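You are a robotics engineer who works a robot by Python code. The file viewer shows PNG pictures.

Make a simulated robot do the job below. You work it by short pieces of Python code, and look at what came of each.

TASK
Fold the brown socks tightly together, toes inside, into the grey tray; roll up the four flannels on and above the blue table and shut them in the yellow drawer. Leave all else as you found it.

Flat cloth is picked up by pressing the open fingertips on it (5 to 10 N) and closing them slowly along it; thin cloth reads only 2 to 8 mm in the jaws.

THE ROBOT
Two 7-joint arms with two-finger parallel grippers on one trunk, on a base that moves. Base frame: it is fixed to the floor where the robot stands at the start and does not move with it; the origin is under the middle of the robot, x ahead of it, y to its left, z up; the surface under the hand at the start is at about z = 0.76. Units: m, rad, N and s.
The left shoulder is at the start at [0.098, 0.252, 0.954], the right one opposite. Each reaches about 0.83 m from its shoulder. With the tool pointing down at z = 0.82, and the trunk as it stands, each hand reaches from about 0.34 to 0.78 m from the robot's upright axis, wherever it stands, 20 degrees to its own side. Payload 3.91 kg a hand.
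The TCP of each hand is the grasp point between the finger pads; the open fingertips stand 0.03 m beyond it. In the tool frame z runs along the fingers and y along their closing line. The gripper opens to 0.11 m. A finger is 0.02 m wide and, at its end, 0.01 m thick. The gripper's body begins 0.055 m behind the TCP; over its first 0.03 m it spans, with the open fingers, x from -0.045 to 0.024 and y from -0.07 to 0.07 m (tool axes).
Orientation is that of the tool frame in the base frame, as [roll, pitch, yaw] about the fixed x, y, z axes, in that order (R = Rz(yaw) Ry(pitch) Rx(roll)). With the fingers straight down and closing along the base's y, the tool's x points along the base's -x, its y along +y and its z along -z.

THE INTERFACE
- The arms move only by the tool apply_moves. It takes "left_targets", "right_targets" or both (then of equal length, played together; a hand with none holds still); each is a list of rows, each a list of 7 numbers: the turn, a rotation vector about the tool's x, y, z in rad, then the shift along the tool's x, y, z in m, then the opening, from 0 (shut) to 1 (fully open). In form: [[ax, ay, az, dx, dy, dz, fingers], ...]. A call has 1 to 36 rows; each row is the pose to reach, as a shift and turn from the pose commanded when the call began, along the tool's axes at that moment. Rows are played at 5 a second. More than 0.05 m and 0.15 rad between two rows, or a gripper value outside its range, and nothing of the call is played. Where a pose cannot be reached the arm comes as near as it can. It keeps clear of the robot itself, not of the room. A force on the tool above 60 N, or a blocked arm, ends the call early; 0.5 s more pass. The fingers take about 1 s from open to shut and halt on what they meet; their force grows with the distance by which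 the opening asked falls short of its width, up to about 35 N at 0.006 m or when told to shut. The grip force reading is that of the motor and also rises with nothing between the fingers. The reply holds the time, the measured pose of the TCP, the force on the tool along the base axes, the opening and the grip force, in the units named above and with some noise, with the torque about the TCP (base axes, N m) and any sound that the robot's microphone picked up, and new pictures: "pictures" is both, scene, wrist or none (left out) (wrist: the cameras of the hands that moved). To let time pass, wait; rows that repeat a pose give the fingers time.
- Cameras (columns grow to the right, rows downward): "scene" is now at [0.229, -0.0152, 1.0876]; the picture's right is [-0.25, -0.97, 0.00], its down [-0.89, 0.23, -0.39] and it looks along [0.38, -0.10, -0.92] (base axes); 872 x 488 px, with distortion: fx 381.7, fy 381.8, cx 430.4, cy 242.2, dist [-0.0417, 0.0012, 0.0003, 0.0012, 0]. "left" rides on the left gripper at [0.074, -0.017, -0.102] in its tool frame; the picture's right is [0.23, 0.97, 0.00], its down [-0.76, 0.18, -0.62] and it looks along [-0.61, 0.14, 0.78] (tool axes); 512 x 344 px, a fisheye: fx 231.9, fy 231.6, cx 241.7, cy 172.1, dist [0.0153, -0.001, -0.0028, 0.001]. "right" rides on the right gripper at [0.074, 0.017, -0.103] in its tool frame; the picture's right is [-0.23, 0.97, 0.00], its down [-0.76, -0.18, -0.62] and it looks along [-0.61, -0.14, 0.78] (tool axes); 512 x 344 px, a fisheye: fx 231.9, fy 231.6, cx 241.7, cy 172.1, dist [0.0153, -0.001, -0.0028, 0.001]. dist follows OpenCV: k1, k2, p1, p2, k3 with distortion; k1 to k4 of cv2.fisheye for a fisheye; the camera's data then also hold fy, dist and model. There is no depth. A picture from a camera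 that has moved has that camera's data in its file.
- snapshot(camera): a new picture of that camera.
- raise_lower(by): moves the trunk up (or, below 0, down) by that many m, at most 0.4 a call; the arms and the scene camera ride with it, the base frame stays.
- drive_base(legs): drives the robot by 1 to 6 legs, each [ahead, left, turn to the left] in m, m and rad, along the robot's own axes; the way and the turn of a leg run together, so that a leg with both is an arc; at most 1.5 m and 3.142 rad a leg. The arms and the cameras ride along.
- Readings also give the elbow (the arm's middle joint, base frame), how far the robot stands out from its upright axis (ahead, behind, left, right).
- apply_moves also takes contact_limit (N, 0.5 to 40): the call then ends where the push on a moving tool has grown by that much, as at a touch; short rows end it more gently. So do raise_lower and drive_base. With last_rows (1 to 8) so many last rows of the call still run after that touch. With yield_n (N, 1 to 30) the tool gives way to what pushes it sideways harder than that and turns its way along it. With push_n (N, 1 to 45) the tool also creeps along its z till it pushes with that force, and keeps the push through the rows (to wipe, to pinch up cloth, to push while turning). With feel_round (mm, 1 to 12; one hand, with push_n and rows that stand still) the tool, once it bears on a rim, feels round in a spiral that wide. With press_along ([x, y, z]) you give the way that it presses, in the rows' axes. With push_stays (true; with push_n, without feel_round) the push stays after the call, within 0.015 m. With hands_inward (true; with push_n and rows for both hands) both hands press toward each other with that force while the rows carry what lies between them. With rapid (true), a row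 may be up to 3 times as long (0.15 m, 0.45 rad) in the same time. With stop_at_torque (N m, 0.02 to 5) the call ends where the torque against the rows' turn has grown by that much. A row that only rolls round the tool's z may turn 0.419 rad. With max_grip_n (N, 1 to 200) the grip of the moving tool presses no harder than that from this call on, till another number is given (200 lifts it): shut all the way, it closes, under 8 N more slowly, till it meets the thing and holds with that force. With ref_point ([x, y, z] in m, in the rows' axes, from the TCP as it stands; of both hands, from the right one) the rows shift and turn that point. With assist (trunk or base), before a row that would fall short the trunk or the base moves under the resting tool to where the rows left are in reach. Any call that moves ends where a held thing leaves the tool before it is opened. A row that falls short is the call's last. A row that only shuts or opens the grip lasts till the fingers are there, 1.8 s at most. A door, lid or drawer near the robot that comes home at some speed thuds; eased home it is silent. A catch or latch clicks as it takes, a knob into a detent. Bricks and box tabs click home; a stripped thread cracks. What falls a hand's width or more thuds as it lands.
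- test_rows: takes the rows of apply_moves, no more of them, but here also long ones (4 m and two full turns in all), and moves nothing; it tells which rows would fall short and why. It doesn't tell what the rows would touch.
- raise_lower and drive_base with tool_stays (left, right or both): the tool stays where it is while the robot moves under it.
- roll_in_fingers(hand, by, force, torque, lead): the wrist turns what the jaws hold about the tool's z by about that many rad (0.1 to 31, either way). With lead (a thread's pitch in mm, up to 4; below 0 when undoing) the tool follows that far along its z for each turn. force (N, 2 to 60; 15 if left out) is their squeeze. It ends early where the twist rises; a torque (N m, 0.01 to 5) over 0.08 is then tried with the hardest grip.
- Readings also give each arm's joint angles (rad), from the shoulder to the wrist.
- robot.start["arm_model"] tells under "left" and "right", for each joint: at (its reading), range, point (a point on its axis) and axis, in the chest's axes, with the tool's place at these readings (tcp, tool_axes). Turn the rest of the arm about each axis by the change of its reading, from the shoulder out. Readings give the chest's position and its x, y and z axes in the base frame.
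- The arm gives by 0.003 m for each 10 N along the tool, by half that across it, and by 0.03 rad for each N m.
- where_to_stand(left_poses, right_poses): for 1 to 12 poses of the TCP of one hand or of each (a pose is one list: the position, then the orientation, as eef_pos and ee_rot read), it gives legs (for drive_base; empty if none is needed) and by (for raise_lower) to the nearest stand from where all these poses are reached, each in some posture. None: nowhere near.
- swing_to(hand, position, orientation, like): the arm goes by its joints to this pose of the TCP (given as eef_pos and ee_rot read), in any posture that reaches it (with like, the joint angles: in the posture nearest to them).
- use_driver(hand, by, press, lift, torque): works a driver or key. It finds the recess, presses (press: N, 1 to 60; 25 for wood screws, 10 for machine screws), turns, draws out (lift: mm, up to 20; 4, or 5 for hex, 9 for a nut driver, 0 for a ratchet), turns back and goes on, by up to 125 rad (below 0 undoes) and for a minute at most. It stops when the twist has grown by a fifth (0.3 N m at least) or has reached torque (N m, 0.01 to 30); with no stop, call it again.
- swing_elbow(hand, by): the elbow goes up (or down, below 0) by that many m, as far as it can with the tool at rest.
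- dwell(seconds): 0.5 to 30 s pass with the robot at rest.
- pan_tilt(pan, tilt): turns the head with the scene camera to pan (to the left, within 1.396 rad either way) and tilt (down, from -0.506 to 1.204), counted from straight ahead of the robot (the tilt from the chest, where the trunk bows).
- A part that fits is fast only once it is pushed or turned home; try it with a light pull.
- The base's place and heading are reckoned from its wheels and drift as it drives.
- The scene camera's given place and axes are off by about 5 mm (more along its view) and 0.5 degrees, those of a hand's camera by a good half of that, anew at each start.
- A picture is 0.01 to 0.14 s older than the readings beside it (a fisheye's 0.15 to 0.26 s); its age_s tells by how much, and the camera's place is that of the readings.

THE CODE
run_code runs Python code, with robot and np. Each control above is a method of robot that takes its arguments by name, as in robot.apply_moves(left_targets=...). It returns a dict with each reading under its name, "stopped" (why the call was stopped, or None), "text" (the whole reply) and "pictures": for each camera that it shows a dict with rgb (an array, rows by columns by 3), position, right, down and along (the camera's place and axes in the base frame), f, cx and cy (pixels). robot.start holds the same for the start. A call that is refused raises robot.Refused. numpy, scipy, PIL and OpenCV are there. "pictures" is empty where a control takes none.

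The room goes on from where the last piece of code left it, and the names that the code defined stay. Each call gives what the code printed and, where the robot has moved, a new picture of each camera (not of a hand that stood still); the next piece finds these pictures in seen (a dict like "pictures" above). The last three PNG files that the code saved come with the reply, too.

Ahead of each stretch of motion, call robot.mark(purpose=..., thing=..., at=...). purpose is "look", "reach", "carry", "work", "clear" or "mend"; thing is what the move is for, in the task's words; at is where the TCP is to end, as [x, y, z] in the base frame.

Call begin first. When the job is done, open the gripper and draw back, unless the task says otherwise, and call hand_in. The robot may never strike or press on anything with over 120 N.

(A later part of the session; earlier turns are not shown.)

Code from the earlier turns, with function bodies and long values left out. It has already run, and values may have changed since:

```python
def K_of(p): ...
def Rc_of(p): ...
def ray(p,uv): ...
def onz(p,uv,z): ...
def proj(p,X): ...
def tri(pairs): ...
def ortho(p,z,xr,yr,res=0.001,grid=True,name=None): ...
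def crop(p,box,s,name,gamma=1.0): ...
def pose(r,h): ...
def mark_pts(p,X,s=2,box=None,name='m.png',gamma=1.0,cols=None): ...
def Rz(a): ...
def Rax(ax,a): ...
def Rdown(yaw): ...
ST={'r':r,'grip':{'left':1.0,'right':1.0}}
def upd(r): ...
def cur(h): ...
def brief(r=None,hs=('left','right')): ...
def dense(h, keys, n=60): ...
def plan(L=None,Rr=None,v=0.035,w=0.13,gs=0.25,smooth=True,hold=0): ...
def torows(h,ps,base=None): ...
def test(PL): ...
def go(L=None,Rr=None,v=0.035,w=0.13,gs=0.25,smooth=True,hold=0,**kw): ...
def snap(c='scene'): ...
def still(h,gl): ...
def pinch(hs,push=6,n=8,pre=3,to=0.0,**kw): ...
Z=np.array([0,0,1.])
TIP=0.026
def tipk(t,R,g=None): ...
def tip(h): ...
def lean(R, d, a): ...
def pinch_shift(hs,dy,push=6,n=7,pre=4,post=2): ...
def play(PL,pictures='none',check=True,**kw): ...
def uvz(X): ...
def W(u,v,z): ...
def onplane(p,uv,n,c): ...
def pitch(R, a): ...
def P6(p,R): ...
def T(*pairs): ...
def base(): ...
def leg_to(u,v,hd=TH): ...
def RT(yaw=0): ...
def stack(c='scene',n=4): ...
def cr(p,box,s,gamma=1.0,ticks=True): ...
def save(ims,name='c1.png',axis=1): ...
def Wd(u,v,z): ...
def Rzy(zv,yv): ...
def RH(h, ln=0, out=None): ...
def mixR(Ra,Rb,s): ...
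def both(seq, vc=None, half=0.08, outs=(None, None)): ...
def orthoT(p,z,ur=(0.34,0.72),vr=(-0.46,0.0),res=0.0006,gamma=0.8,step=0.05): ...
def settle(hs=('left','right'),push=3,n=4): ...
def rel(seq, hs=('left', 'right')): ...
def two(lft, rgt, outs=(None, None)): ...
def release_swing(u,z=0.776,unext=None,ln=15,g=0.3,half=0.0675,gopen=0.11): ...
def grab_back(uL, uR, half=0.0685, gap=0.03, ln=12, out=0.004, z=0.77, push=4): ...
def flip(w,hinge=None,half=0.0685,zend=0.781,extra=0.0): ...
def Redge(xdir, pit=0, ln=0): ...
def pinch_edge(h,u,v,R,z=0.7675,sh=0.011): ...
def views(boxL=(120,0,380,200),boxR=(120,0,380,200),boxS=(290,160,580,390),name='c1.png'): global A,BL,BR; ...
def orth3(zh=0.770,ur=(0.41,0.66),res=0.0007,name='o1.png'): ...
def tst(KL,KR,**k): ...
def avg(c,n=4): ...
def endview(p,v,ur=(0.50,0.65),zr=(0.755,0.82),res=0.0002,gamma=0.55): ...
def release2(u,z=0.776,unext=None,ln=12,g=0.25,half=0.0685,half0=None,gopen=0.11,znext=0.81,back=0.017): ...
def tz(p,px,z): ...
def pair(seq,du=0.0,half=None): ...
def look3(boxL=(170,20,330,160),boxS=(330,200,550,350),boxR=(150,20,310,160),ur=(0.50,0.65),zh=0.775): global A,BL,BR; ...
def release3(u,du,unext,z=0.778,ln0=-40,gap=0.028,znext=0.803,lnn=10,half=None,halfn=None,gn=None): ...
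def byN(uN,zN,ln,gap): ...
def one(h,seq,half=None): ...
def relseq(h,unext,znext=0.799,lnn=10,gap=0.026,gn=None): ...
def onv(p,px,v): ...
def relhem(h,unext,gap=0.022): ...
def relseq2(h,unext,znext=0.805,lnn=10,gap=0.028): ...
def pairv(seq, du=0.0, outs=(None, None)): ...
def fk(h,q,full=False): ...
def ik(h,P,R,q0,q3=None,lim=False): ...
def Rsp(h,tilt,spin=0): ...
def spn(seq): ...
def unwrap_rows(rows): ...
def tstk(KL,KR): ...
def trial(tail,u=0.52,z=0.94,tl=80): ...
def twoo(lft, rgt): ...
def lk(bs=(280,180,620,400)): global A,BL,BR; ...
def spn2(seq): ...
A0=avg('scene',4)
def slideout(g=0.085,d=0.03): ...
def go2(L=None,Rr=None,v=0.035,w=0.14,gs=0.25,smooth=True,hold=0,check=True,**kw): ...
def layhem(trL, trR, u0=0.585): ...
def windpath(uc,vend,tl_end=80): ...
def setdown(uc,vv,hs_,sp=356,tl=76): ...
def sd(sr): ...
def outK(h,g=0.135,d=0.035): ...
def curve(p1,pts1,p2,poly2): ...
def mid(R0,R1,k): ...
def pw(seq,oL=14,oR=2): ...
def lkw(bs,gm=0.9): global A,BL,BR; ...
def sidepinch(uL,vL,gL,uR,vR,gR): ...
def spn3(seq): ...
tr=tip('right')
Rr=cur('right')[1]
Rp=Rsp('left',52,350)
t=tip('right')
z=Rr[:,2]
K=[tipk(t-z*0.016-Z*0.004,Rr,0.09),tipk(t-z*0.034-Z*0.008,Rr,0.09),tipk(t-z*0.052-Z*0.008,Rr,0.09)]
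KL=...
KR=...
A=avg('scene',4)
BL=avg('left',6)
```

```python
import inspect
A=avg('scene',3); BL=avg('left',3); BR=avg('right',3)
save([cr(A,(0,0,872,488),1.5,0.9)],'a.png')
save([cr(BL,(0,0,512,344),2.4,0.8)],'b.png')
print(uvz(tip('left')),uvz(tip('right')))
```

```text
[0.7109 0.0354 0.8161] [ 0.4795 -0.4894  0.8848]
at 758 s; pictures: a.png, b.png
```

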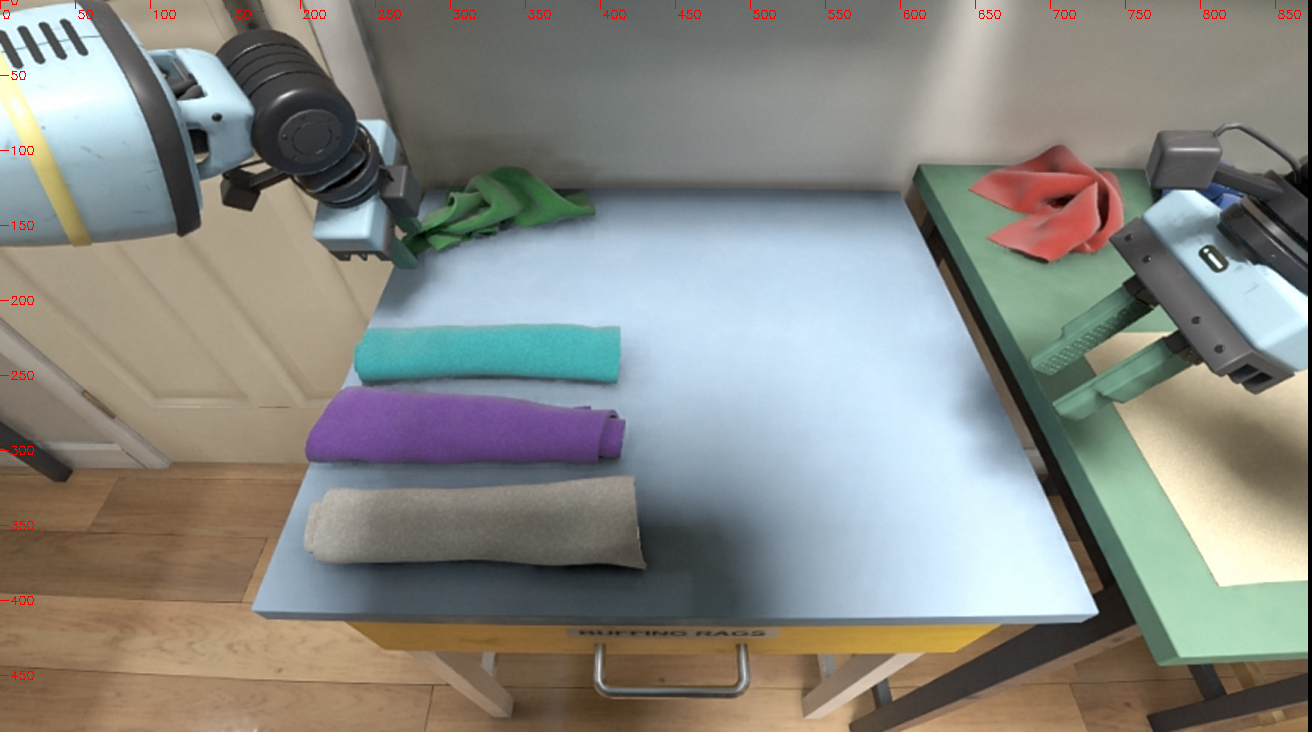

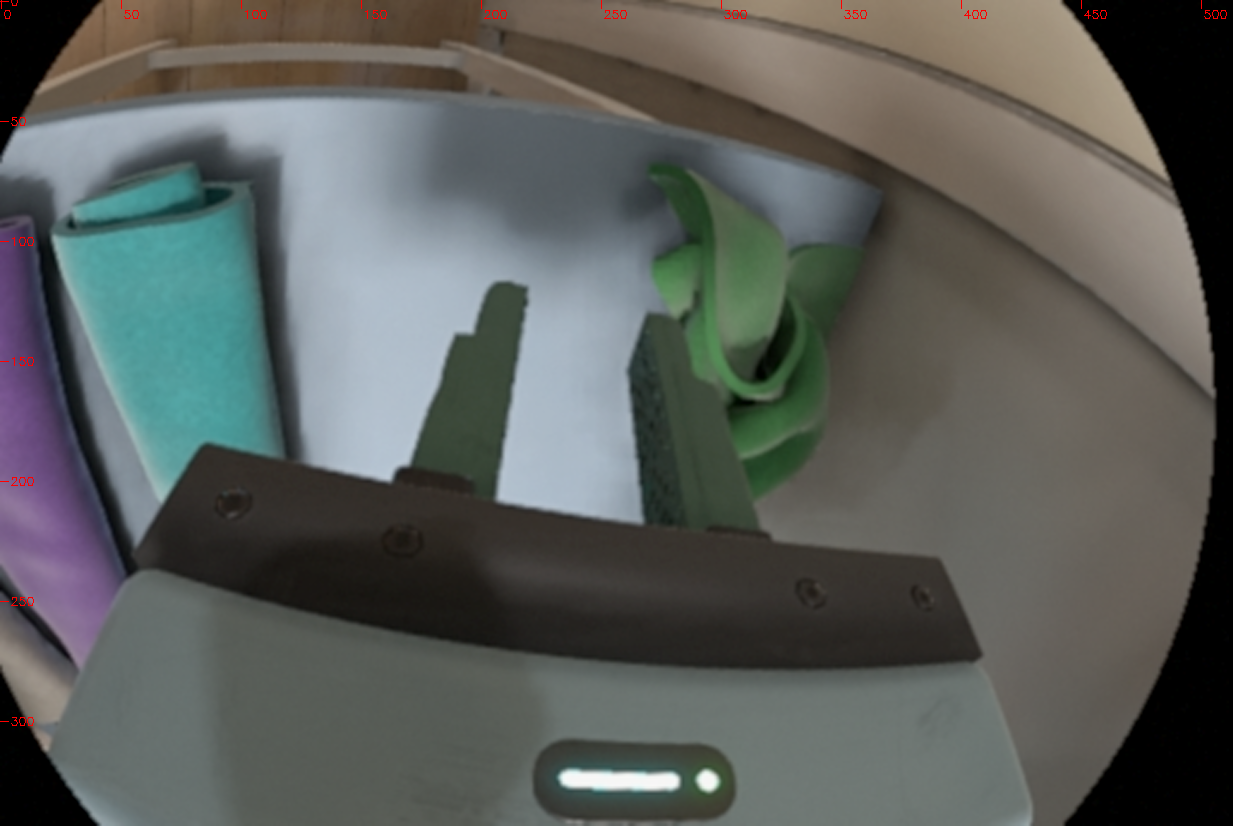

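```python
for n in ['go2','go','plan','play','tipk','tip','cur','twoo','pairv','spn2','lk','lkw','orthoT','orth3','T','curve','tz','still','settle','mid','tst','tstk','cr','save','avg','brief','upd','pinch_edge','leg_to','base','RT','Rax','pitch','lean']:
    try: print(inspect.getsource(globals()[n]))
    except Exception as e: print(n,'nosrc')
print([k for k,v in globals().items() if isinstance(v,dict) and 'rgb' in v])
save([cr(BL,(250,55,380,215),7,0.8)],'b.png')
save([cr(A,(250,100,410,190),8,0.7)],'a.png')
```

```text
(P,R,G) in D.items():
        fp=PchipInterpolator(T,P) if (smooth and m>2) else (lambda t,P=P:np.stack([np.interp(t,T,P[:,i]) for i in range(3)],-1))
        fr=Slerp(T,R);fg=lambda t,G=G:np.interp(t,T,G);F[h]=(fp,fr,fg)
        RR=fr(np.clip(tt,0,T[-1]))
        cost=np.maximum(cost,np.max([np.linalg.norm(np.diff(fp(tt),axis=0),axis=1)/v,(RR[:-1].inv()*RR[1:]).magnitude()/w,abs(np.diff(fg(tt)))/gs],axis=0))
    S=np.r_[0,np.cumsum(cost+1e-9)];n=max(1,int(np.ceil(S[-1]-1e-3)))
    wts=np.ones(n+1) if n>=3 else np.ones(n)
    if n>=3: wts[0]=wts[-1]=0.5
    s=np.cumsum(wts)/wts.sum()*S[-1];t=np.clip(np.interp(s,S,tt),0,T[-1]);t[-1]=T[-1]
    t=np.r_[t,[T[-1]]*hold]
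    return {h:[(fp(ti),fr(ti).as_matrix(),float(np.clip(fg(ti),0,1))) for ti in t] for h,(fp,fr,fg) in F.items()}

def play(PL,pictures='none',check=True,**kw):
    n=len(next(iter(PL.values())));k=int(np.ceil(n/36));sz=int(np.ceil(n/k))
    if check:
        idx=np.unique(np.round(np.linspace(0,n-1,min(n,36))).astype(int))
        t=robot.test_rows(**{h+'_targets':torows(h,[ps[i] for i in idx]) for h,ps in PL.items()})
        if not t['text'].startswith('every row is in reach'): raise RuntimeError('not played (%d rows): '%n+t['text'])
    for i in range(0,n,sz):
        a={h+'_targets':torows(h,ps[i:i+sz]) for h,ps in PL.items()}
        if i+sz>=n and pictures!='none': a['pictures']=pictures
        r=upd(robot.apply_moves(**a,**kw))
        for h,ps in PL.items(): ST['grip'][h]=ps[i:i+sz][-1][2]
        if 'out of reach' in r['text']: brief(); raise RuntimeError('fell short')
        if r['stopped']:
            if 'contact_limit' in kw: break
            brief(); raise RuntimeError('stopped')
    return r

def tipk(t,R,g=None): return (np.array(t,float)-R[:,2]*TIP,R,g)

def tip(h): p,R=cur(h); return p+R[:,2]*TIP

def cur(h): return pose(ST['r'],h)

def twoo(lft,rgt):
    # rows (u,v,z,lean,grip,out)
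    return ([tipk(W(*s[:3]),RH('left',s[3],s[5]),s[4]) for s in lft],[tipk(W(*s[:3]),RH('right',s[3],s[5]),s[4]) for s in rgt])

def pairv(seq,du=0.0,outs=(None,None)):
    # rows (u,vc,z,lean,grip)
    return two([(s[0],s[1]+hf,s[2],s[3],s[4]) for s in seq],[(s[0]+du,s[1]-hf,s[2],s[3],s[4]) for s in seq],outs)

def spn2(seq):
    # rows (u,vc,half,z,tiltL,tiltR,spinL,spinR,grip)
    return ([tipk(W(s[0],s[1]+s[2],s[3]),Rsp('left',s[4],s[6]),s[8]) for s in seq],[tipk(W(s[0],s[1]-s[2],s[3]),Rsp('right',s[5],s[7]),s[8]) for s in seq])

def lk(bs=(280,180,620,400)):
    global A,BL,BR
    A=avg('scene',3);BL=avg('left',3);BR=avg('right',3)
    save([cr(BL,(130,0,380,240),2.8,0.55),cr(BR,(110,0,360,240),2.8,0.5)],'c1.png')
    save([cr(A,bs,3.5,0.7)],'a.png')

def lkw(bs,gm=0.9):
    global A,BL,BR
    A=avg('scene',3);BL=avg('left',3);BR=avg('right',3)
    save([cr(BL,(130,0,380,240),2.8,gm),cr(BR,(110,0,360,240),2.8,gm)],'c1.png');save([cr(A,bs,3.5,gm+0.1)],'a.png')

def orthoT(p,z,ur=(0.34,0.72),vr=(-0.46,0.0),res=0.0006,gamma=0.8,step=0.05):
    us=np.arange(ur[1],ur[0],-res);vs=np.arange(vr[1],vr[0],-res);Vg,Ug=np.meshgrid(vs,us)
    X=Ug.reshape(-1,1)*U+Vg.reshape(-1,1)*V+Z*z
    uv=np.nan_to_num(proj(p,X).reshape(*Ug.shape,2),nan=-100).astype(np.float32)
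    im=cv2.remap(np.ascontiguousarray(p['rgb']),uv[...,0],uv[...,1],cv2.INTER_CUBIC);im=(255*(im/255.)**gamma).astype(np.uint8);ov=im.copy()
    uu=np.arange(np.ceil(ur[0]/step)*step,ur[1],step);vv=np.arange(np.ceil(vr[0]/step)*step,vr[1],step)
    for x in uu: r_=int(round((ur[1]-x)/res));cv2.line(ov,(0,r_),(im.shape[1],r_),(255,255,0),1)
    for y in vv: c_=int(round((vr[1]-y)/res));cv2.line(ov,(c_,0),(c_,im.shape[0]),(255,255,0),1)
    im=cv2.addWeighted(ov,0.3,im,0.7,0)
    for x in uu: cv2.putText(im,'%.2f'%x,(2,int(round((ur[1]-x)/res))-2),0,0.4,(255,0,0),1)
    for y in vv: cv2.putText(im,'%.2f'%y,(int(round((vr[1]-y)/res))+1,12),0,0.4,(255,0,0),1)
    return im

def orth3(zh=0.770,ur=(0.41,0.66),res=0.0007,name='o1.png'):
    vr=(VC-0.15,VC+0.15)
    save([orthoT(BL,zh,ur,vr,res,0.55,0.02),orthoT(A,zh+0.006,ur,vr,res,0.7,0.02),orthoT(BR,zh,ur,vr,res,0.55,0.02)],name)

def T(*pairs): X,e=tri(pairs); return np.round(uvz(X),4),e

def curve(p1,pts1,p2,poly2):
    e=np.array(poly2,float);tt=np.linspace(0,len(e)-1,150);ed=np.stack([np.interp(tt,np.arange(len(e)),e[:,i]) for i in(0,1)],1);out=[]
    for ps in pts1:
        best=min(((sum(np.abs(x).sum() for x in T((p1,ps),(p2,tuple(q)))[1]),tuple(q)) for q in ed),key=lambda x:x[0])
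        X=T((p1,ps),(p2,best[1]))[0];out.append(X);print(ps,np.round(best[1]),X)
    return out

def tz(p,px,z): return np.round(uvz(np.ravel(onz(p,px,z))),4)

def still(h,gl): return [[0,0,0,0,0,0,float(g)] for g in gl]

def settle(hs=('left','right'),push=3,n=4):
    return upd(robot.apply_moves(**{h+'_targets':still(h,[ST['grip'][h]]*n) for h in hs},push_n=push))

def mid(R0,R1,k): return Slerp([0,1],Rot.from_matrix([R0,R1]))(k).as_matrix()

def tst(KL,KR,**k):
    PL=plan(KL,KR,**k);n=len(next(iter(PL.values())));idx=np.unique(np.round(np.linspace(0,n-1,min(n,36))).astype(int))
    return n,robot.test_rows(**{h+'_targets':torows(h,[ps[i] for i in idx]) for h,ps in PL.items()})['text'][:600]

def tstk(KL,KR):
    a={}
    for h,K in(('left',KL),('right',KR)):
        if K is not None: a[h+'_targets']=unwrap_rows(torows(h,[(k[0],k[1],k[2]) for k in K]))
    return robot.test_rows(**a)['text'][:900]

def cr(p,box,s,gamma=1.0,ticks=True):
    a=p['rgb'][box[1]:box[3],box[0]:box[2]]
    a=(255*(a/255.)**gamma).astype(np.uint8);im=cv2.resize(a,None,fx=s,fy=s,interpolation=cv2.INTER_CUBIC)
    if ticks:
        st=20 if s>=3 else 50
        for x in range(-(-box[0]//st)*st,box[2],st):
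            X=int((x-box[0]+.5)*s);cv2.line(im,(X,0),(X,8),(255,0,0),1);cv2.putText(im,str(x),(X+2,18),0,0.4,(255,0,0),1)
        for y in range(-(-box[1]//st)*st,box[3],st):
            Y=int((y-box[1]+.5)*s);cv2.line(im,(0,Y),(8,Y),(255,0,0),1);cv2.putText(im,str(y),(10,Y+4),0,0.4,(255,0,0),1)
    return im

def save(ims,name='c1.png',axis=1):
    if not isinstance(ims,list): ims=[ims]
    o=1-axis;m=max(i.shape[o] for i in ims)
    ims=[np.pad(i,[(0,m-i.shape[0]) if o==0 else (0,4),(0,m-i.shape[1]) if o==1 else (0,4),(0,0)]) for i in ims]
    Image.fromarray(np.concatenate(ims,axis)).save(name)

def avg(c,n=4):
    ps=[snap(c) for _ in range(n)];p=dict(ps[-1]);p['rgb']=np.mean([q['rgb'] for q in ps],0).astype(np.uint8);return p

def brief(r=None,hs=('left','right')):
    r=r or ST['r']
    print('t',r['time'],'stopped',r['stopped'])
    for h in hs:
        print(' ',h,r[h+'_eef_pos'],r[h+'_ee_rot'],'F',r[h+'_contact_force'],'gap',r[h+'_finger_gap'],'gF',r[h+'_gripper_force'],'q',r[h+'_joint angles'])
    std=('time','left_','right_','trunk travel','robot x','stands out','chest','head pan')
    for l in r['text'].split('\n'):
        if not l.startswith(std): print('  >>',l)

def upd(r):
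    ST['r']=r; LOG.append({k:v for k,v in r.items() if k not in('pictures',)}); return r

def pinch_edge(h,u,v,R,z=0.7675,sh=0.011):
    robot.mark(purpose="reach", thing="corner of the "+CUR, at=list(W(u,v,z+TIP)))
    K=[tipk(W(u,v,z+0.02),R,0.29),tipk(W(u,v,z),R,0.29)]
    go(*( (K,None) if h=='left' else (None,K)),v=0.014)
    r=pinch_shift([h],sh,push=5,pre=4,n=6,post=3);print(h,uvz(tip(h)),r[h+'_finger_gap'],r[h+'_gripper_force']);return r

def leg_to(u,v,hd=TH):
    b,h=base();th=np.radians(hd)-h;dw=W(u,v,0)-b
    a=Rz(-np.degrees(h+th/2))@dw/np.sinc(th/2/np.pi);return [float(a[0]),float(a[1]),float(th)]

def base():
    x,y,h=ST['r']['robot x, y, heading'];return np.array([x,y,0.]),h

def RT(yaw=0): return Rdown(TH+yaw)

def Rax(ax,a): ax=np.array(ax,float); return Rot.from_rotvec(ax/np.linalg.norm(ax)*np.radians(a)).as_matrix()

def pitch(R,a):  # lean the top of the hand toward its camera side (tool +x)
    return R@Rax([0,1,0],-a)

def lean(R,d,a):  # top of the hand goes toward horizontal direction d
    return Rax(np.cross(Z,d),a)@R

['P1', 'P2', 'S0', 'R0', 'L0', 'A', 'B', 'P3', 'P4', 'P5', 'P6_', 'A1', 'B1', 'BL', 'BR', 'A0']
at 758 s; pictures: b.png, a.png
```

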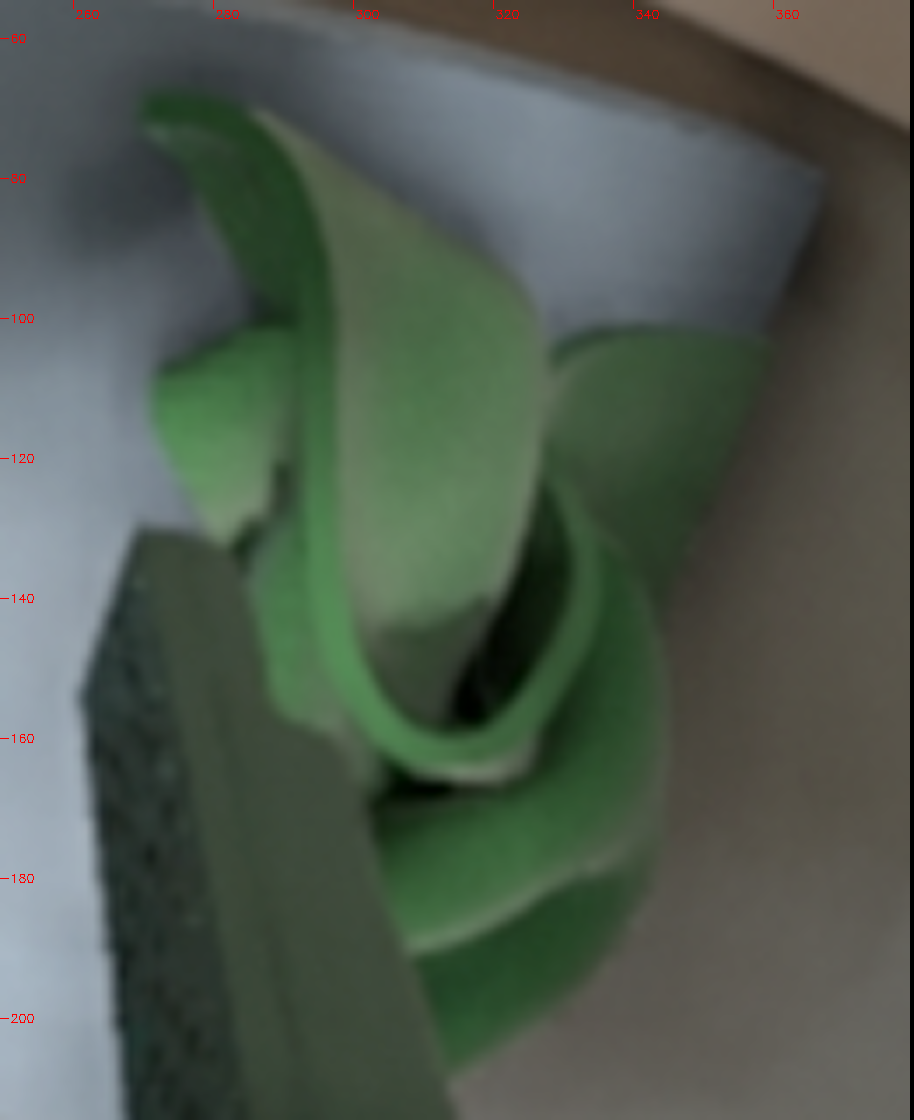

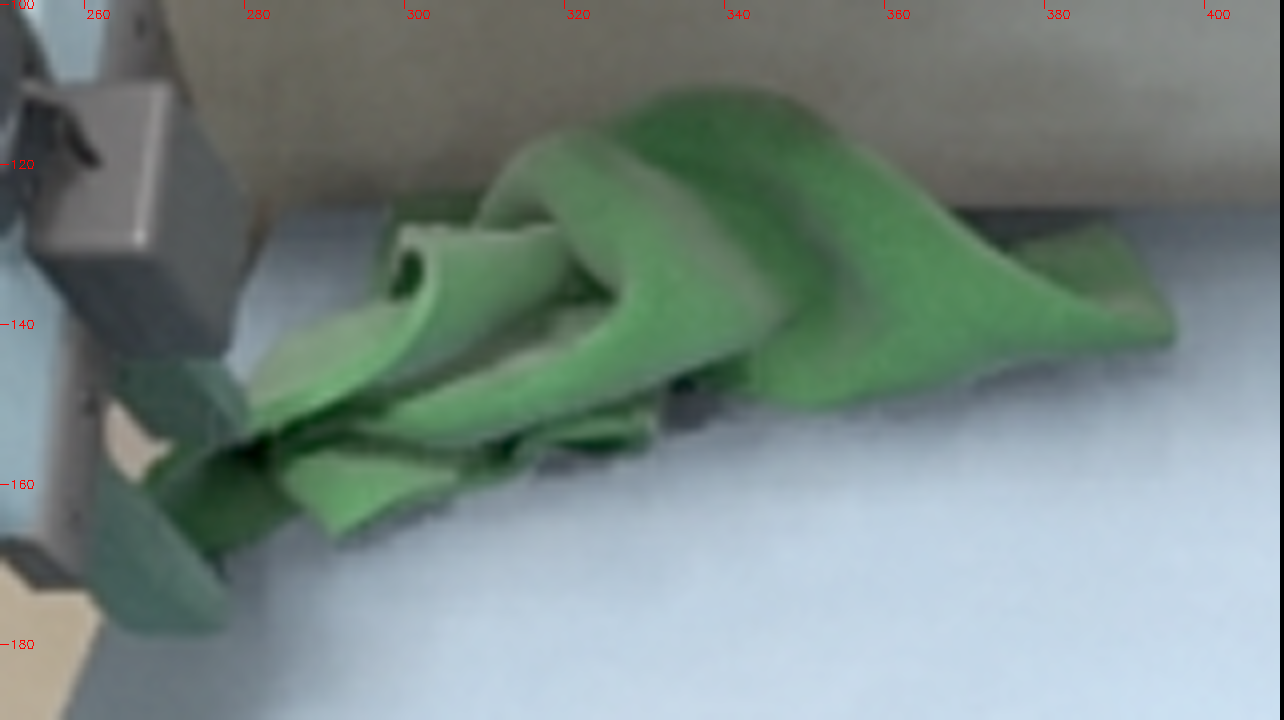

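```python
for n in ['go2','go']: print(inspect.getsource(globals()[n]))
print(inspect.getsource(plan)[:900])
print(A0['position'],A['position'])
save([cr(A0,(250,100,410,190),8,0.7)],'a.png')
curve(BL,[(271,71),(280,70),(288,78),(294,100),(295,130),(302,157),(315,162)],A0,[(268,171),(265,165),(270,158),(278,154),(290,150),(299,144),(304,135),(302,128)])
print(T((BL,(271,110)),(A0,(292,166))))
```

```text
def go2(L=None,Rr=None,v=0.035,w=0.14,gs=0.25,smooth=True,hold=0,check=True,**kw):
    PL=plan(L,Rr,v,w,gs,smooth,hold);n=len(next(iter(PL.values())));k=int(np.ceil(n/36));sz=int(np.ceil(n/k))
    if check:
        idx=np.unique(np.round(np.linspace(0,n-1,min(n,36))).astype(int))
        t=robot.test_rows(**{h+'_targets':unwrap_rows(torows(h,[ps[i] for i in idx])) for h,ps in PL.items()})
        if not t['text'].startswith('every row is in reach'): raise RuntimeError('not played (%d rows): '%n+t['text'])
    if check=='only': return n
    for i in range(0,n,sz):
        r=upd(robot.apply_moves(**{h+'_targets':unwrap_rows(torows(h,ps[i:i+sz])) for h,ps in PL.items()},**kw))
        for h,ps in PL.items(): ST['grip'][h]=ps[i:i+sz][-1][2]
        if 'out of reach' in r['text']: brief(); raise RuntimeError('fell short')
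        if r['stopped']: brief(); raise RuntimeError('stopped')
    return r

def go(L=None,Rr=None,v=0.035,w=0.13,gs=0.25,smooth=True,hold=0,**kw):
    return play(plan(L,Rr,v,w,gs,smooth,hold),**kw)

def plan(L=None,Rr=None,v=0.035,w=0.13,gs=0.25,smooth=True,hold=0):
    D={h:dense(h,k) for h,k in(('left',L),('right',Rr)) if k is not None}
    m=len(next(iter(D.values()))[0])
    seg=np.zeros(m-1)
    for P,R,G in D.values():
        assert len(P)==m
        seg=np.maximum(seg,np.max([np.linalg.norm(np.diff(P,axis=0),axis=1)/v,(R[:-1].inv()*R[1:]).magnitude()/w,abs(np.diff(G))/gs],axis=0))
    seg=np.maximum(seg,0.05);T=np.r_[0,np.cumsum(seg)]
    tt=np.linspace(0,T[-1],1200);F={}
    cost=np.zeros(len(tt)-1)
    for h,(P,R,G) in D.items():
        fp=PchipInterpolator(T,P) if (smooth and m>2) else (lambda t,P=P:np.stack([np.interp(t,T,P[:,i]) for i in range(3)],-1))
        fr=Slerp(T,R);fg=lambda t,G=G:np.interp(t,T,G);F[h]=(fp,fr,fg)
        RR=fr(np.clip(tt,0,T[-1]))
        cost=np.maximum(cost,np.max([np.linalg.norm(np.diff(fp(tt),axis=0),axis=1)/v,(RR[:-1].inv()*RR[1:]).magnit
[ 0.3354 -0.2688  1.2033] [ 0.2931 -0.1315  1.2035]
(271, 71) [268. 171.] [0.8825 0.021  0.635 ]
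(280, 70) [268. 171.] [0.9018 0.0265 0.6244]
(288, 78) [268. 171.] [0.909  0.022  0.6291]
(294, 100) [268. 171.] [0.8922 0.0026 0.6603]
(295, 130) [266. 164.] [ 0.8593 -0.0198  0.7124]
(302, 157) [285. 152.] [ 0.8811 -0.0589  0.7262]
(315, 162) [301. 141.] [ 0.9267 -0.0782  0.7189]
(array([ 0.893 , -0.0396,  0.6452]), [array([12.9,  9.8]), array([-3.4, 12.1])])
at 758 s; pictures: a.png
```

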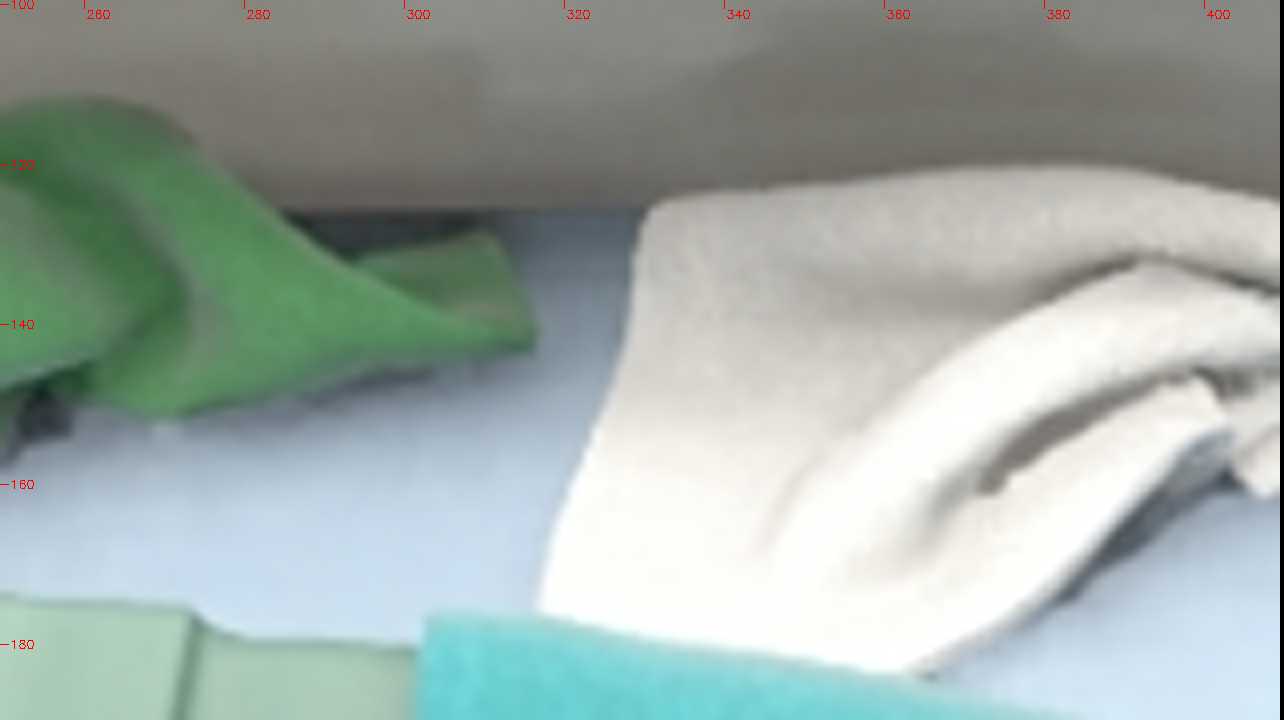

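```python
curve(BL,[(271,71),(280,70),(288,78),(294,100),(295,130),(302,157),(315,162)],A,[(268,171),(265,165),(270,158),(278,154),(290,150),(299,144),(304,135),(302,128)])
print(T((BL,(271,110)),(A,(292,166))))
print(T((BL,(271,71)),(A,(268,171))))
print(T((BL,(287,101)),(A,(285,157))))
print(tz(A,(278,168),0.772),tz(A,(287,164),0.772),tz(A,(299,125),0.772),tz(BL,(359,103),0.766))
save([orthoT(BL,0.766,(0.70,0.92),(-0.16,0.1),0.0004,0.8,0.02),orthoT(A,0.772,(0.70,0.92),(-0.16,0.1),0.0004,0.7,0.02)],'o1.png')
```

```text
(271, 71) [268. 171.] [0.7478 0.0722 0.7799]
(280, 70) [268. 171.] [0.7559 0.0747 0.7761]
(288, 78) [266. 166.] [0.7536 0.0733 0.7899]
(294, 100) [269. 159.] [0.7526 0.0618 0.8055]
(295, 130) [279. 154.] [0.7547 0.0422 0.8153]
(302, 157) [296. 146.] [0.772  0.0177 0.8175]
(315, 162) [301. 140.] [0.7895 0.0119 0.8186]
(array([0.7646, 0.0355, 0.7753]), [array([4.4, 3.3]), array([-0.8,  2.7])])
(array([0.7478, 0.0722, 0.7799]), [array([3.6, 3. ]), array([-0.8,  1.9])])
(array([0.7738, 0.048 , 0.7848]), [array([6.9, 5.1]), array([-1. ,  4.1])])
[0.7706 0.0617 0.772 ] [0.7817 0.0483 0.772 ] [0.9046 0.0551 0.772 ] [0.894  0.0544 0.766 ]
at 758 s; pictures: o1.png
```

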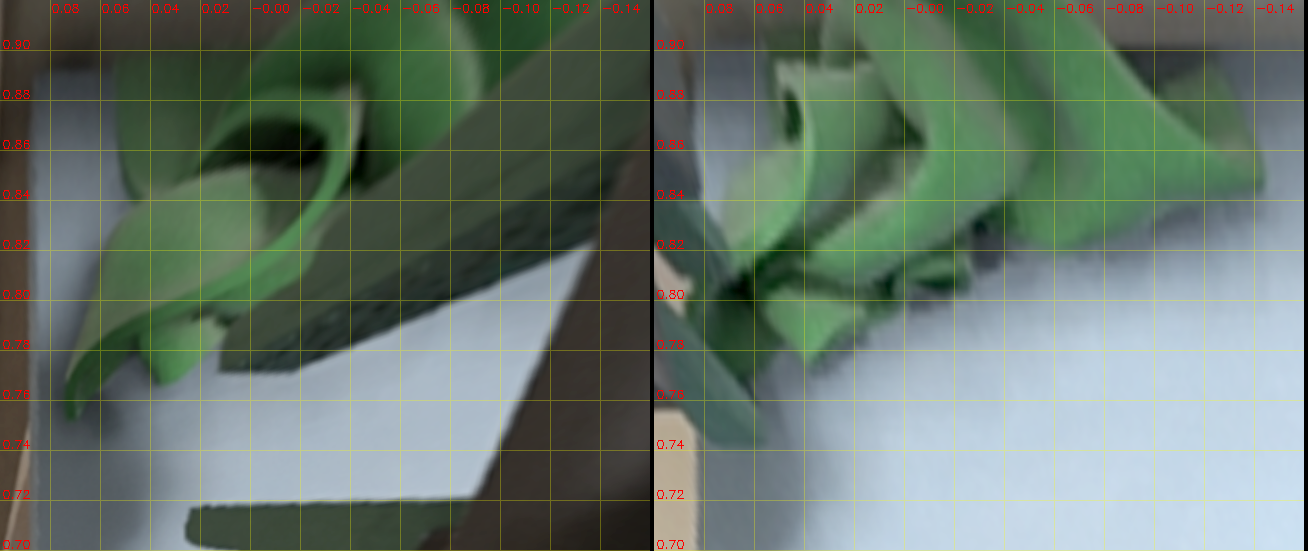

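```python
B1=BL
R=RH('left',-40,16);z=R[:,2];t=Wd(0.03,-0.78,0.62);x=-t-(-t@z)*z;x/=np.linalg.norm(x)
ang=np.degrees(np.arctan2(np.cross(R[:,0],x)@z,R[:,0]@x));print(ang,uvz(z),t@z)
Rg=R@Rz(ang*0.7)
E=W(0.754,0.059,0.805)
K=[tipk(E-z*0.014,Rg,0.32)]
print(uvz(E-z*0.014),np.round([uvz(Rg[:,i]) for i in range(3)],2))
print(tstk(K,None))
robot.mark(purpose="reach",thing="corner of the green flannel",at=list(E-z*0.012))
go2([tipk(W(0.725,0.055,0.823),mid(cur('left')[1],Rg,0.55),0.3)]+K,None,v=0.02,w=0.12);brief(hs=('left',))
BL=avg('left',3);A=avg('scene',3)
save([cr(BL,(150,20,400,240),4.5,0.8)],'b.png');save([cr(A,(230,100,410,200),7,0.7)],'a.png')
```

```text
-25.711514320040404 [ 0.6179 -0.2756 -0.7364] -0.22372097569266344
[0.7453 0.0629 0.8153] [[-0.07  0.91 -0.4 ]
 [ 0.78  0.3   0.55]
 [ 0.62 -0.28 -0.74]]
every row is in reach
t 759.9 stopped None
  left [0.6765, 0.2807, 0.8342] [2.503, 0.413, 1.939] F [0.4, 0.2, -0.4] gap 0.0361 gF 0.0 q [2.178, 0.815, -1.827, 1.414, 1.436, -0.609, -0.661]
  >> left joints allow a turn about the tool's z of: [2.269, -3.665]
at 760 s; pictures: scene, left, b.png, a.png
```

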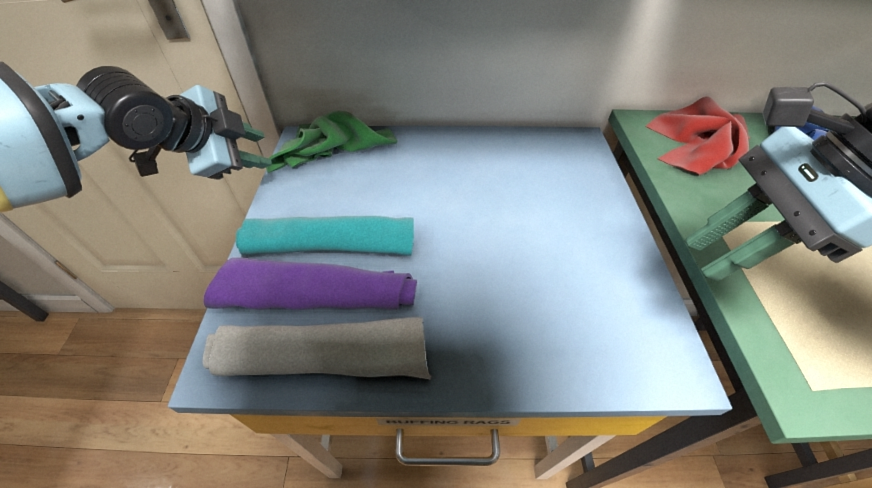

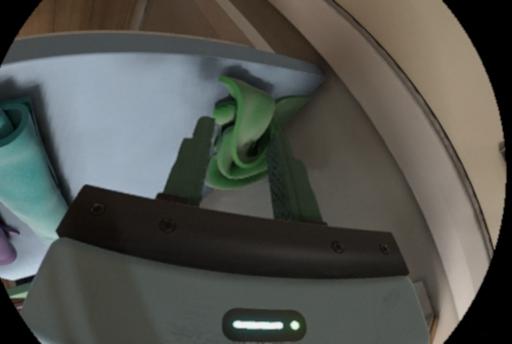

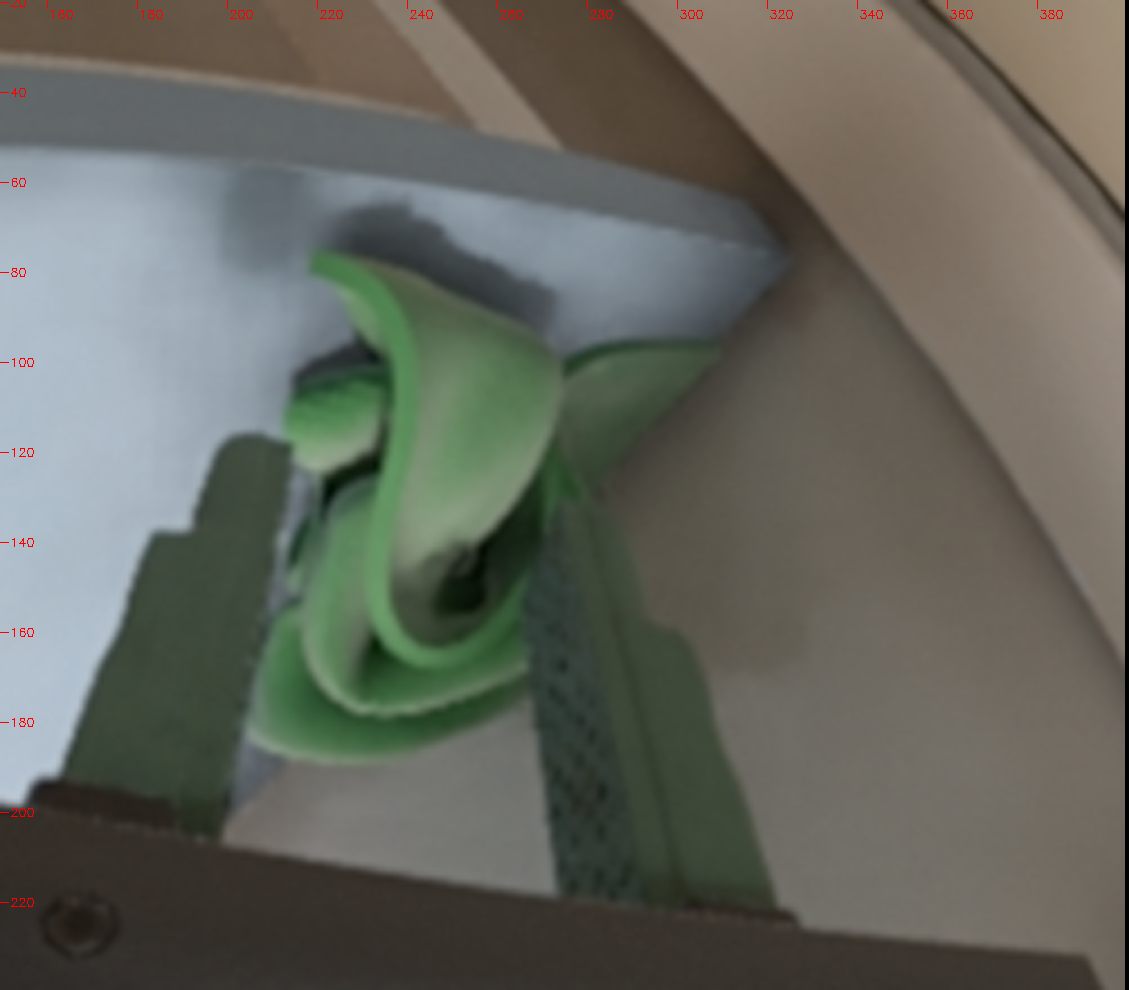

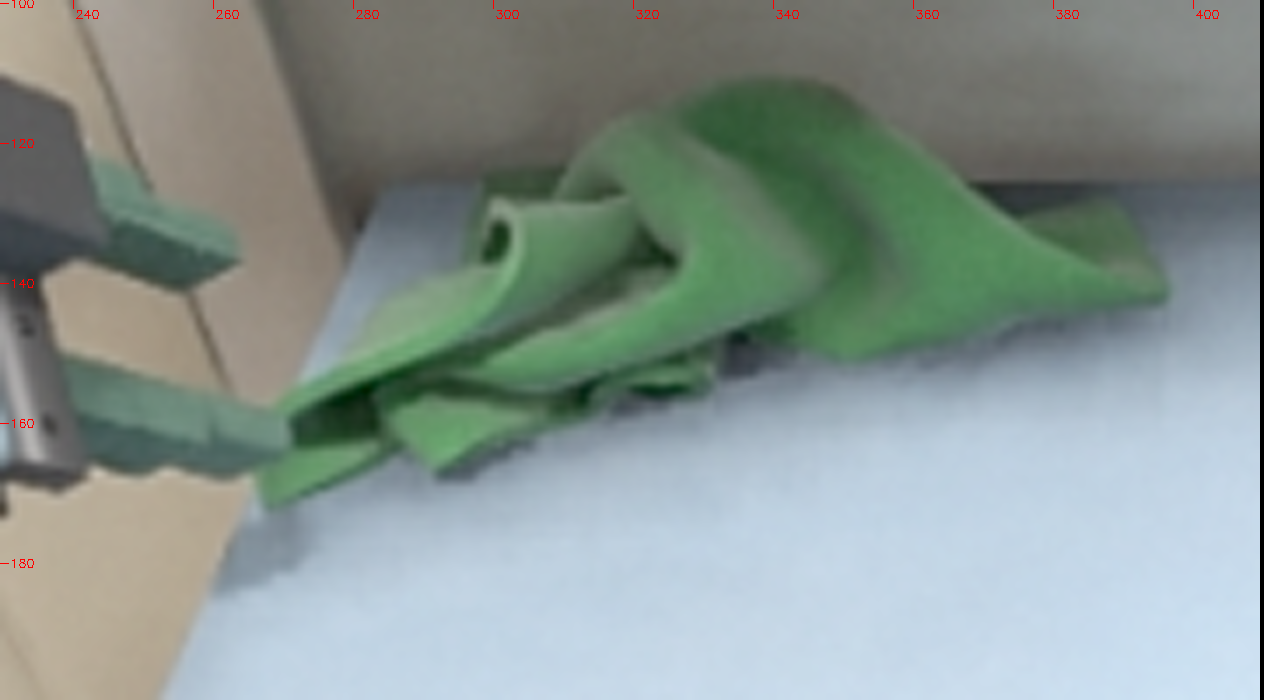

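```python
print(T((B1,(271,71)),(BL,(219,77))))
print(T((B1,(271,110)),(BL,(213,113))))
pts=[(219,77),(231,83),(238,95),(239,108),(236,125),(233,142),(235,160),(246,166)]
e1=[(271,71),(280,70),(288,78),(292,88),(294,100),(295,115),(295,130),(297,145),(302,157),(315,162),(326,150)]
o=curve(BL,pts,B1,e1)
o2=curve(BL,pts,A,[(268,171),(266,165),(270,158),(278,154),(290,149),(299,144),(304,136),(302,129)])
p,Rc=cur('left');tp=tip('left')
for a,b in zip(o,o2): print(np.round((W(*a)-tp)@Rc,4),np.round((W(*b)-tp)@Rc,4))
```

```text
(array([0.753 , 0.0698, 0.7636]), [array([-2.3,  0.1]), array([2.6, 0.3])])
(array([0.7603, 0.0365, 0.7713]), [array([-1.5,  0.1]), array([1.6, 0.2])])
(219, 77) [271.  71.] [0.753  0.0698 0.7636]
(231, 83) [278.  70.] [0.7535 0.0743 0.7744]
(238, 95) [285.  75.] [0.7535 0.074  0.786 ]
(239, 108) [288.  78.] [0.7451 0.0761 0.7996]
(236, 125) [286.  76.] [0.7301 0.0813 0.816 ]
(233, 142) [284.  74.] [0.7187 0.0852 0.8286]
(235, 160) [288.  79.] [0.7141 0.0857 0.8384]
(246, 166) [310. 160.] [0.7876 0.0107 0.814 ]
(219, 77) [268. 171.] [0.75   0.0737 0.7738]
(231, 83) [268. 171.] [0.7549 0.074  0.7757]
(238, 95) [267. 168.] [0.7549 0.0728 0.7847]
(239, 108) [266. 165.] [0.7518 0.0702 0.7946]
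(236, 125) [268. 162.] [0.7483 0.0634 0.8037]
(233, 142) [270. 159.] [0.7448 0.0567 0.8126]
(235, 160) [283. 152.] [0.7567 0.0365 0.817 ]
(246, 166) [300. 143.] [0.7839 0.0146 0.8154]
[ 0.026 -0.02   0.041] [ 0.0257 -0.0156  0.0305]
[ 0.0257 -0.0124  0.0321] [ 0.0249 -0.0107  0.0321]
[ 0.0208 -0.0061  0.0236] [ 0.0201 -0.0061  0.0258]
[ 0.0178 -0.0047  0.0079] [ 0.014  -0.0039  0.0173]
[ 0.017  -0.0059 -0.0149] [ 0.0044 -0.0037  0.0104]
[ 0.0162 -0.0068 -0.0323] [-0.0051 -0.0035  0.0035]
[ 0.013  -0.0049 -0.0425] [-0.0261  0.0022  0.0133]
[-0.0505  0.0172  0.0418] [-0.0472  0.0162  0.0374]
at 760 s; pictures: none, as the robot has not moved
```

```python
tp=tip('left');t1=tp+Rg@np.array([0.002,-0.002,0.029])
robot.mark(purpose="reach",thing="corner of the green flannel",at=list(t1-Rg[:,2]*TIP))
go2([tipk(t1,Rg,0.30),tipk(t1,Rg,0.0)],None,v=0.012,gs=0.06,hold=2);brief(hs=('left',))
BL=avg('left',3);A=avg('scene',3)
save([cr(BL,(150,20,400,240),4.5,0.8)],'b.png');save([cr(A,(230,100,410,200),7,0.7)],'a.png')
```

```text
t 767.6 stopped None
  left [0.6939, 0.2782, 0.8109] [2.505, 0.412, 1.944] F [0.1, 0.1, -0.3] gap 0.0028 gF 7.9 q [2.122, 0.749, -1.817, 1.312, 1.45, -0.576, -0.696]
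  >> left joints allow a turn about the tool's z of: [2.269, -3.665]
at 768 s; pictures: scene, left, b.png, a.png
```

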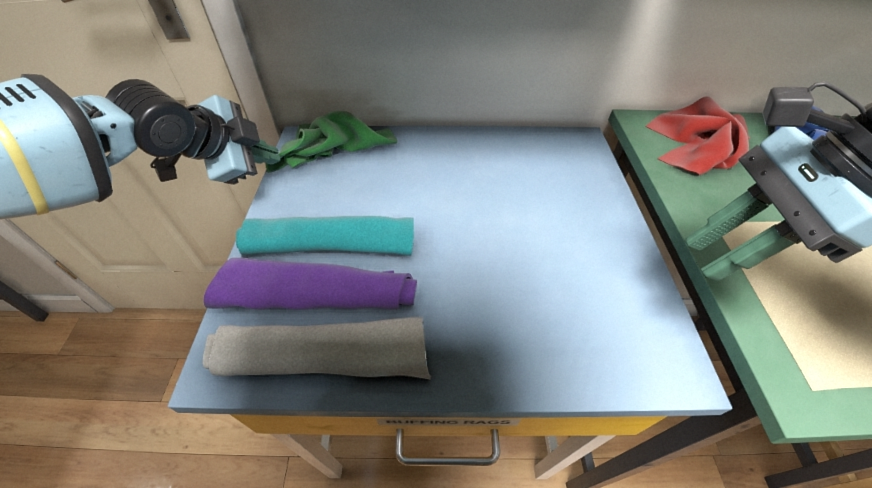

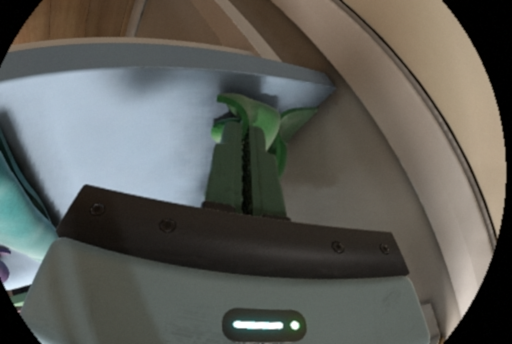

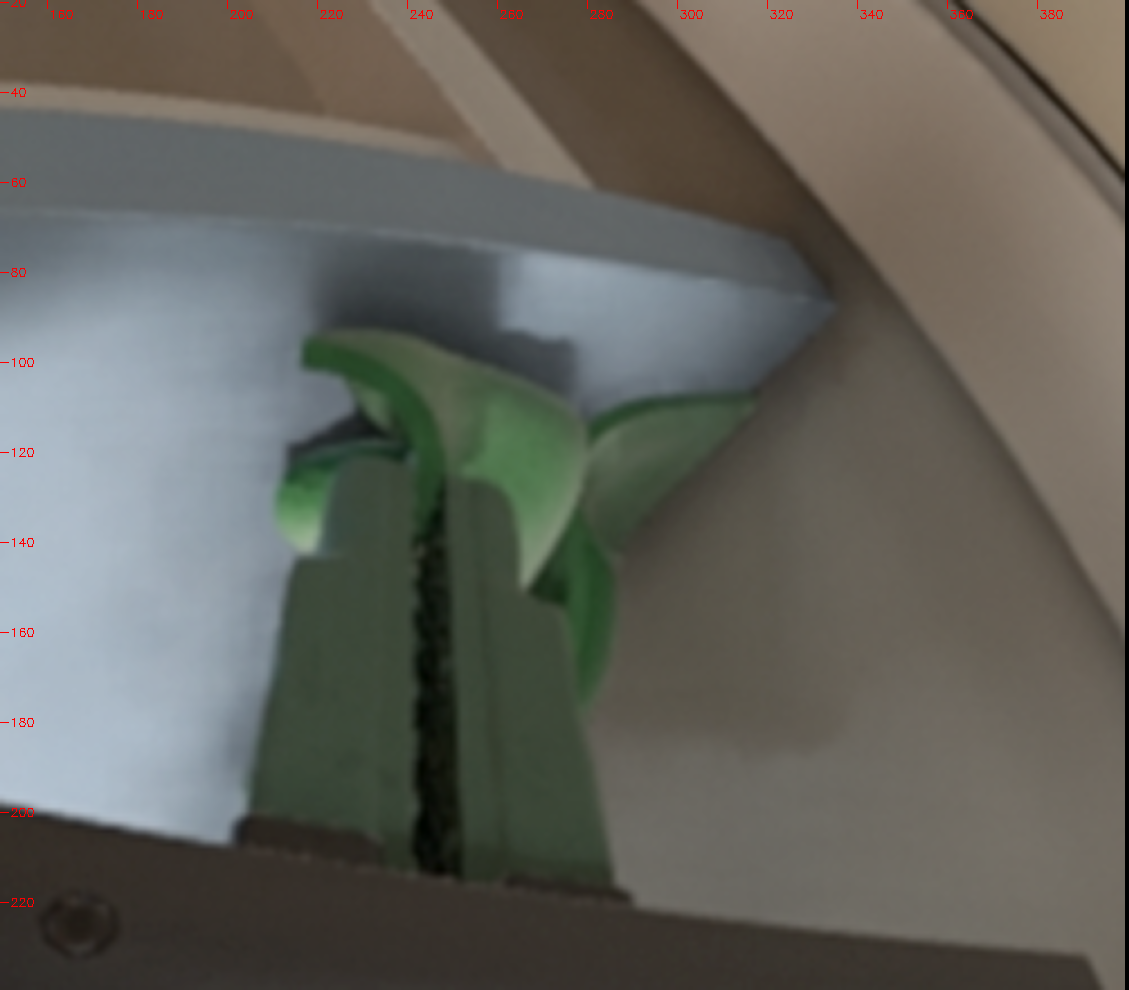

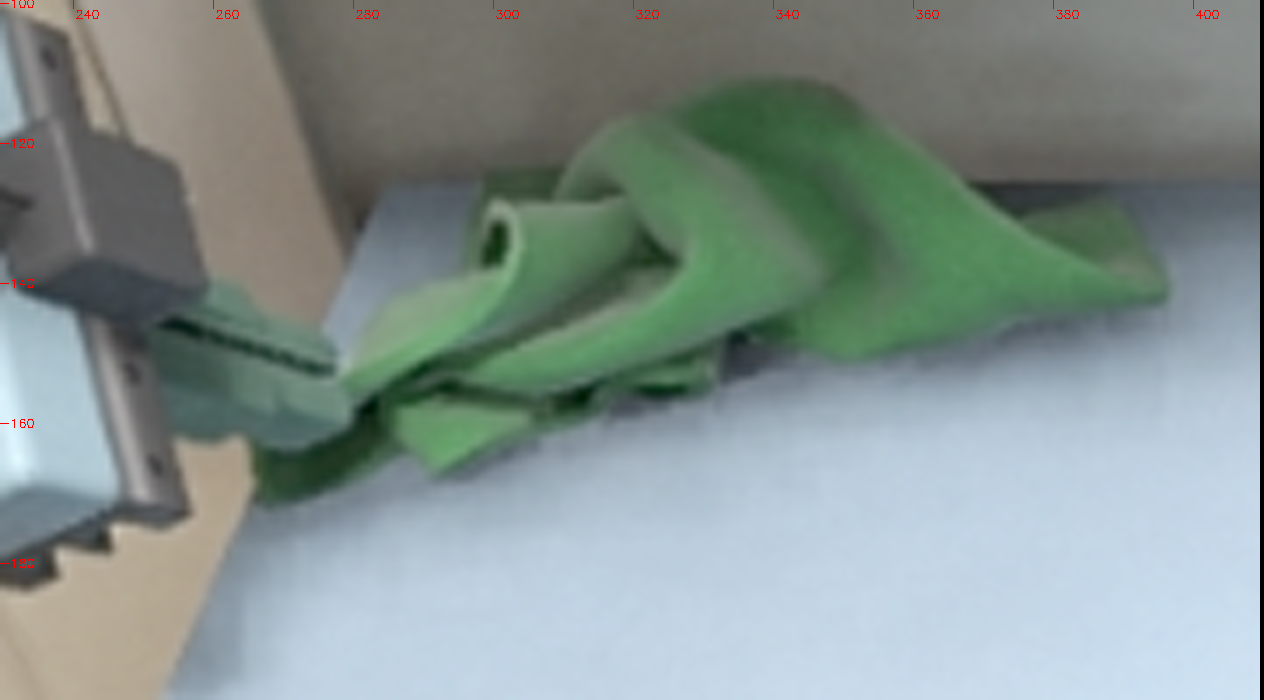

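```python
tp=tip('left');Rc=cur('left')[1]
for x in(0.01,0,-0.01):
    print(x,[(d,np.round(proj(BL,(tp+Rc@np.array([x,0,-d]))[None])[0]).tolist(),np.round(proj(A,(tp+Rc@np.array([x,0,-d]))[None])[0]).tolist()) for d in(0,0.005,0.01,0.015,0.02)])
save([cr(BL,(215,100,275,160),14,0.6),cr(A,(250,135,295,175),14,0.6)],'b.png')
```

```text
0.01 [(0, [243.0, 126.0], [272.0, 165.0]), (0.005, [243.0, 130.0], [270.0, 164.0]), (0.01, [244.0, 134.0], [268.0, 164.0]), (0.015, [244.0, 138.0], [266.0, 163.0]), (0.02, [244.0, 142.0], [264.0, 162.0])]
0 [(0, [240.0, 139.0], [276.0, 163.0]), (0.005, [240.0, 143.0], [274.0, 162.0]), (0.01, [240.0, 148.0], [272.0, 161.0]), (0.015, [240.0, 152.0], [270.0, 161.0]), (0.02, [240.0, 157.0], [268.0, 160.0])]
-0.01 [(0, [236.0, 152.0], [281.0, 160.0]), (0.005, [236.0, 156.0], [279.0, 160.0]), (0.01, [236.0, 161.0], [277.0, 159.0]), (0.015, [236.0, 165.0], [275.0, 159.0]), (0.02, [236.0, 170.0], [273.0, 158.0])]
at 768 s; pictures: b.png
```

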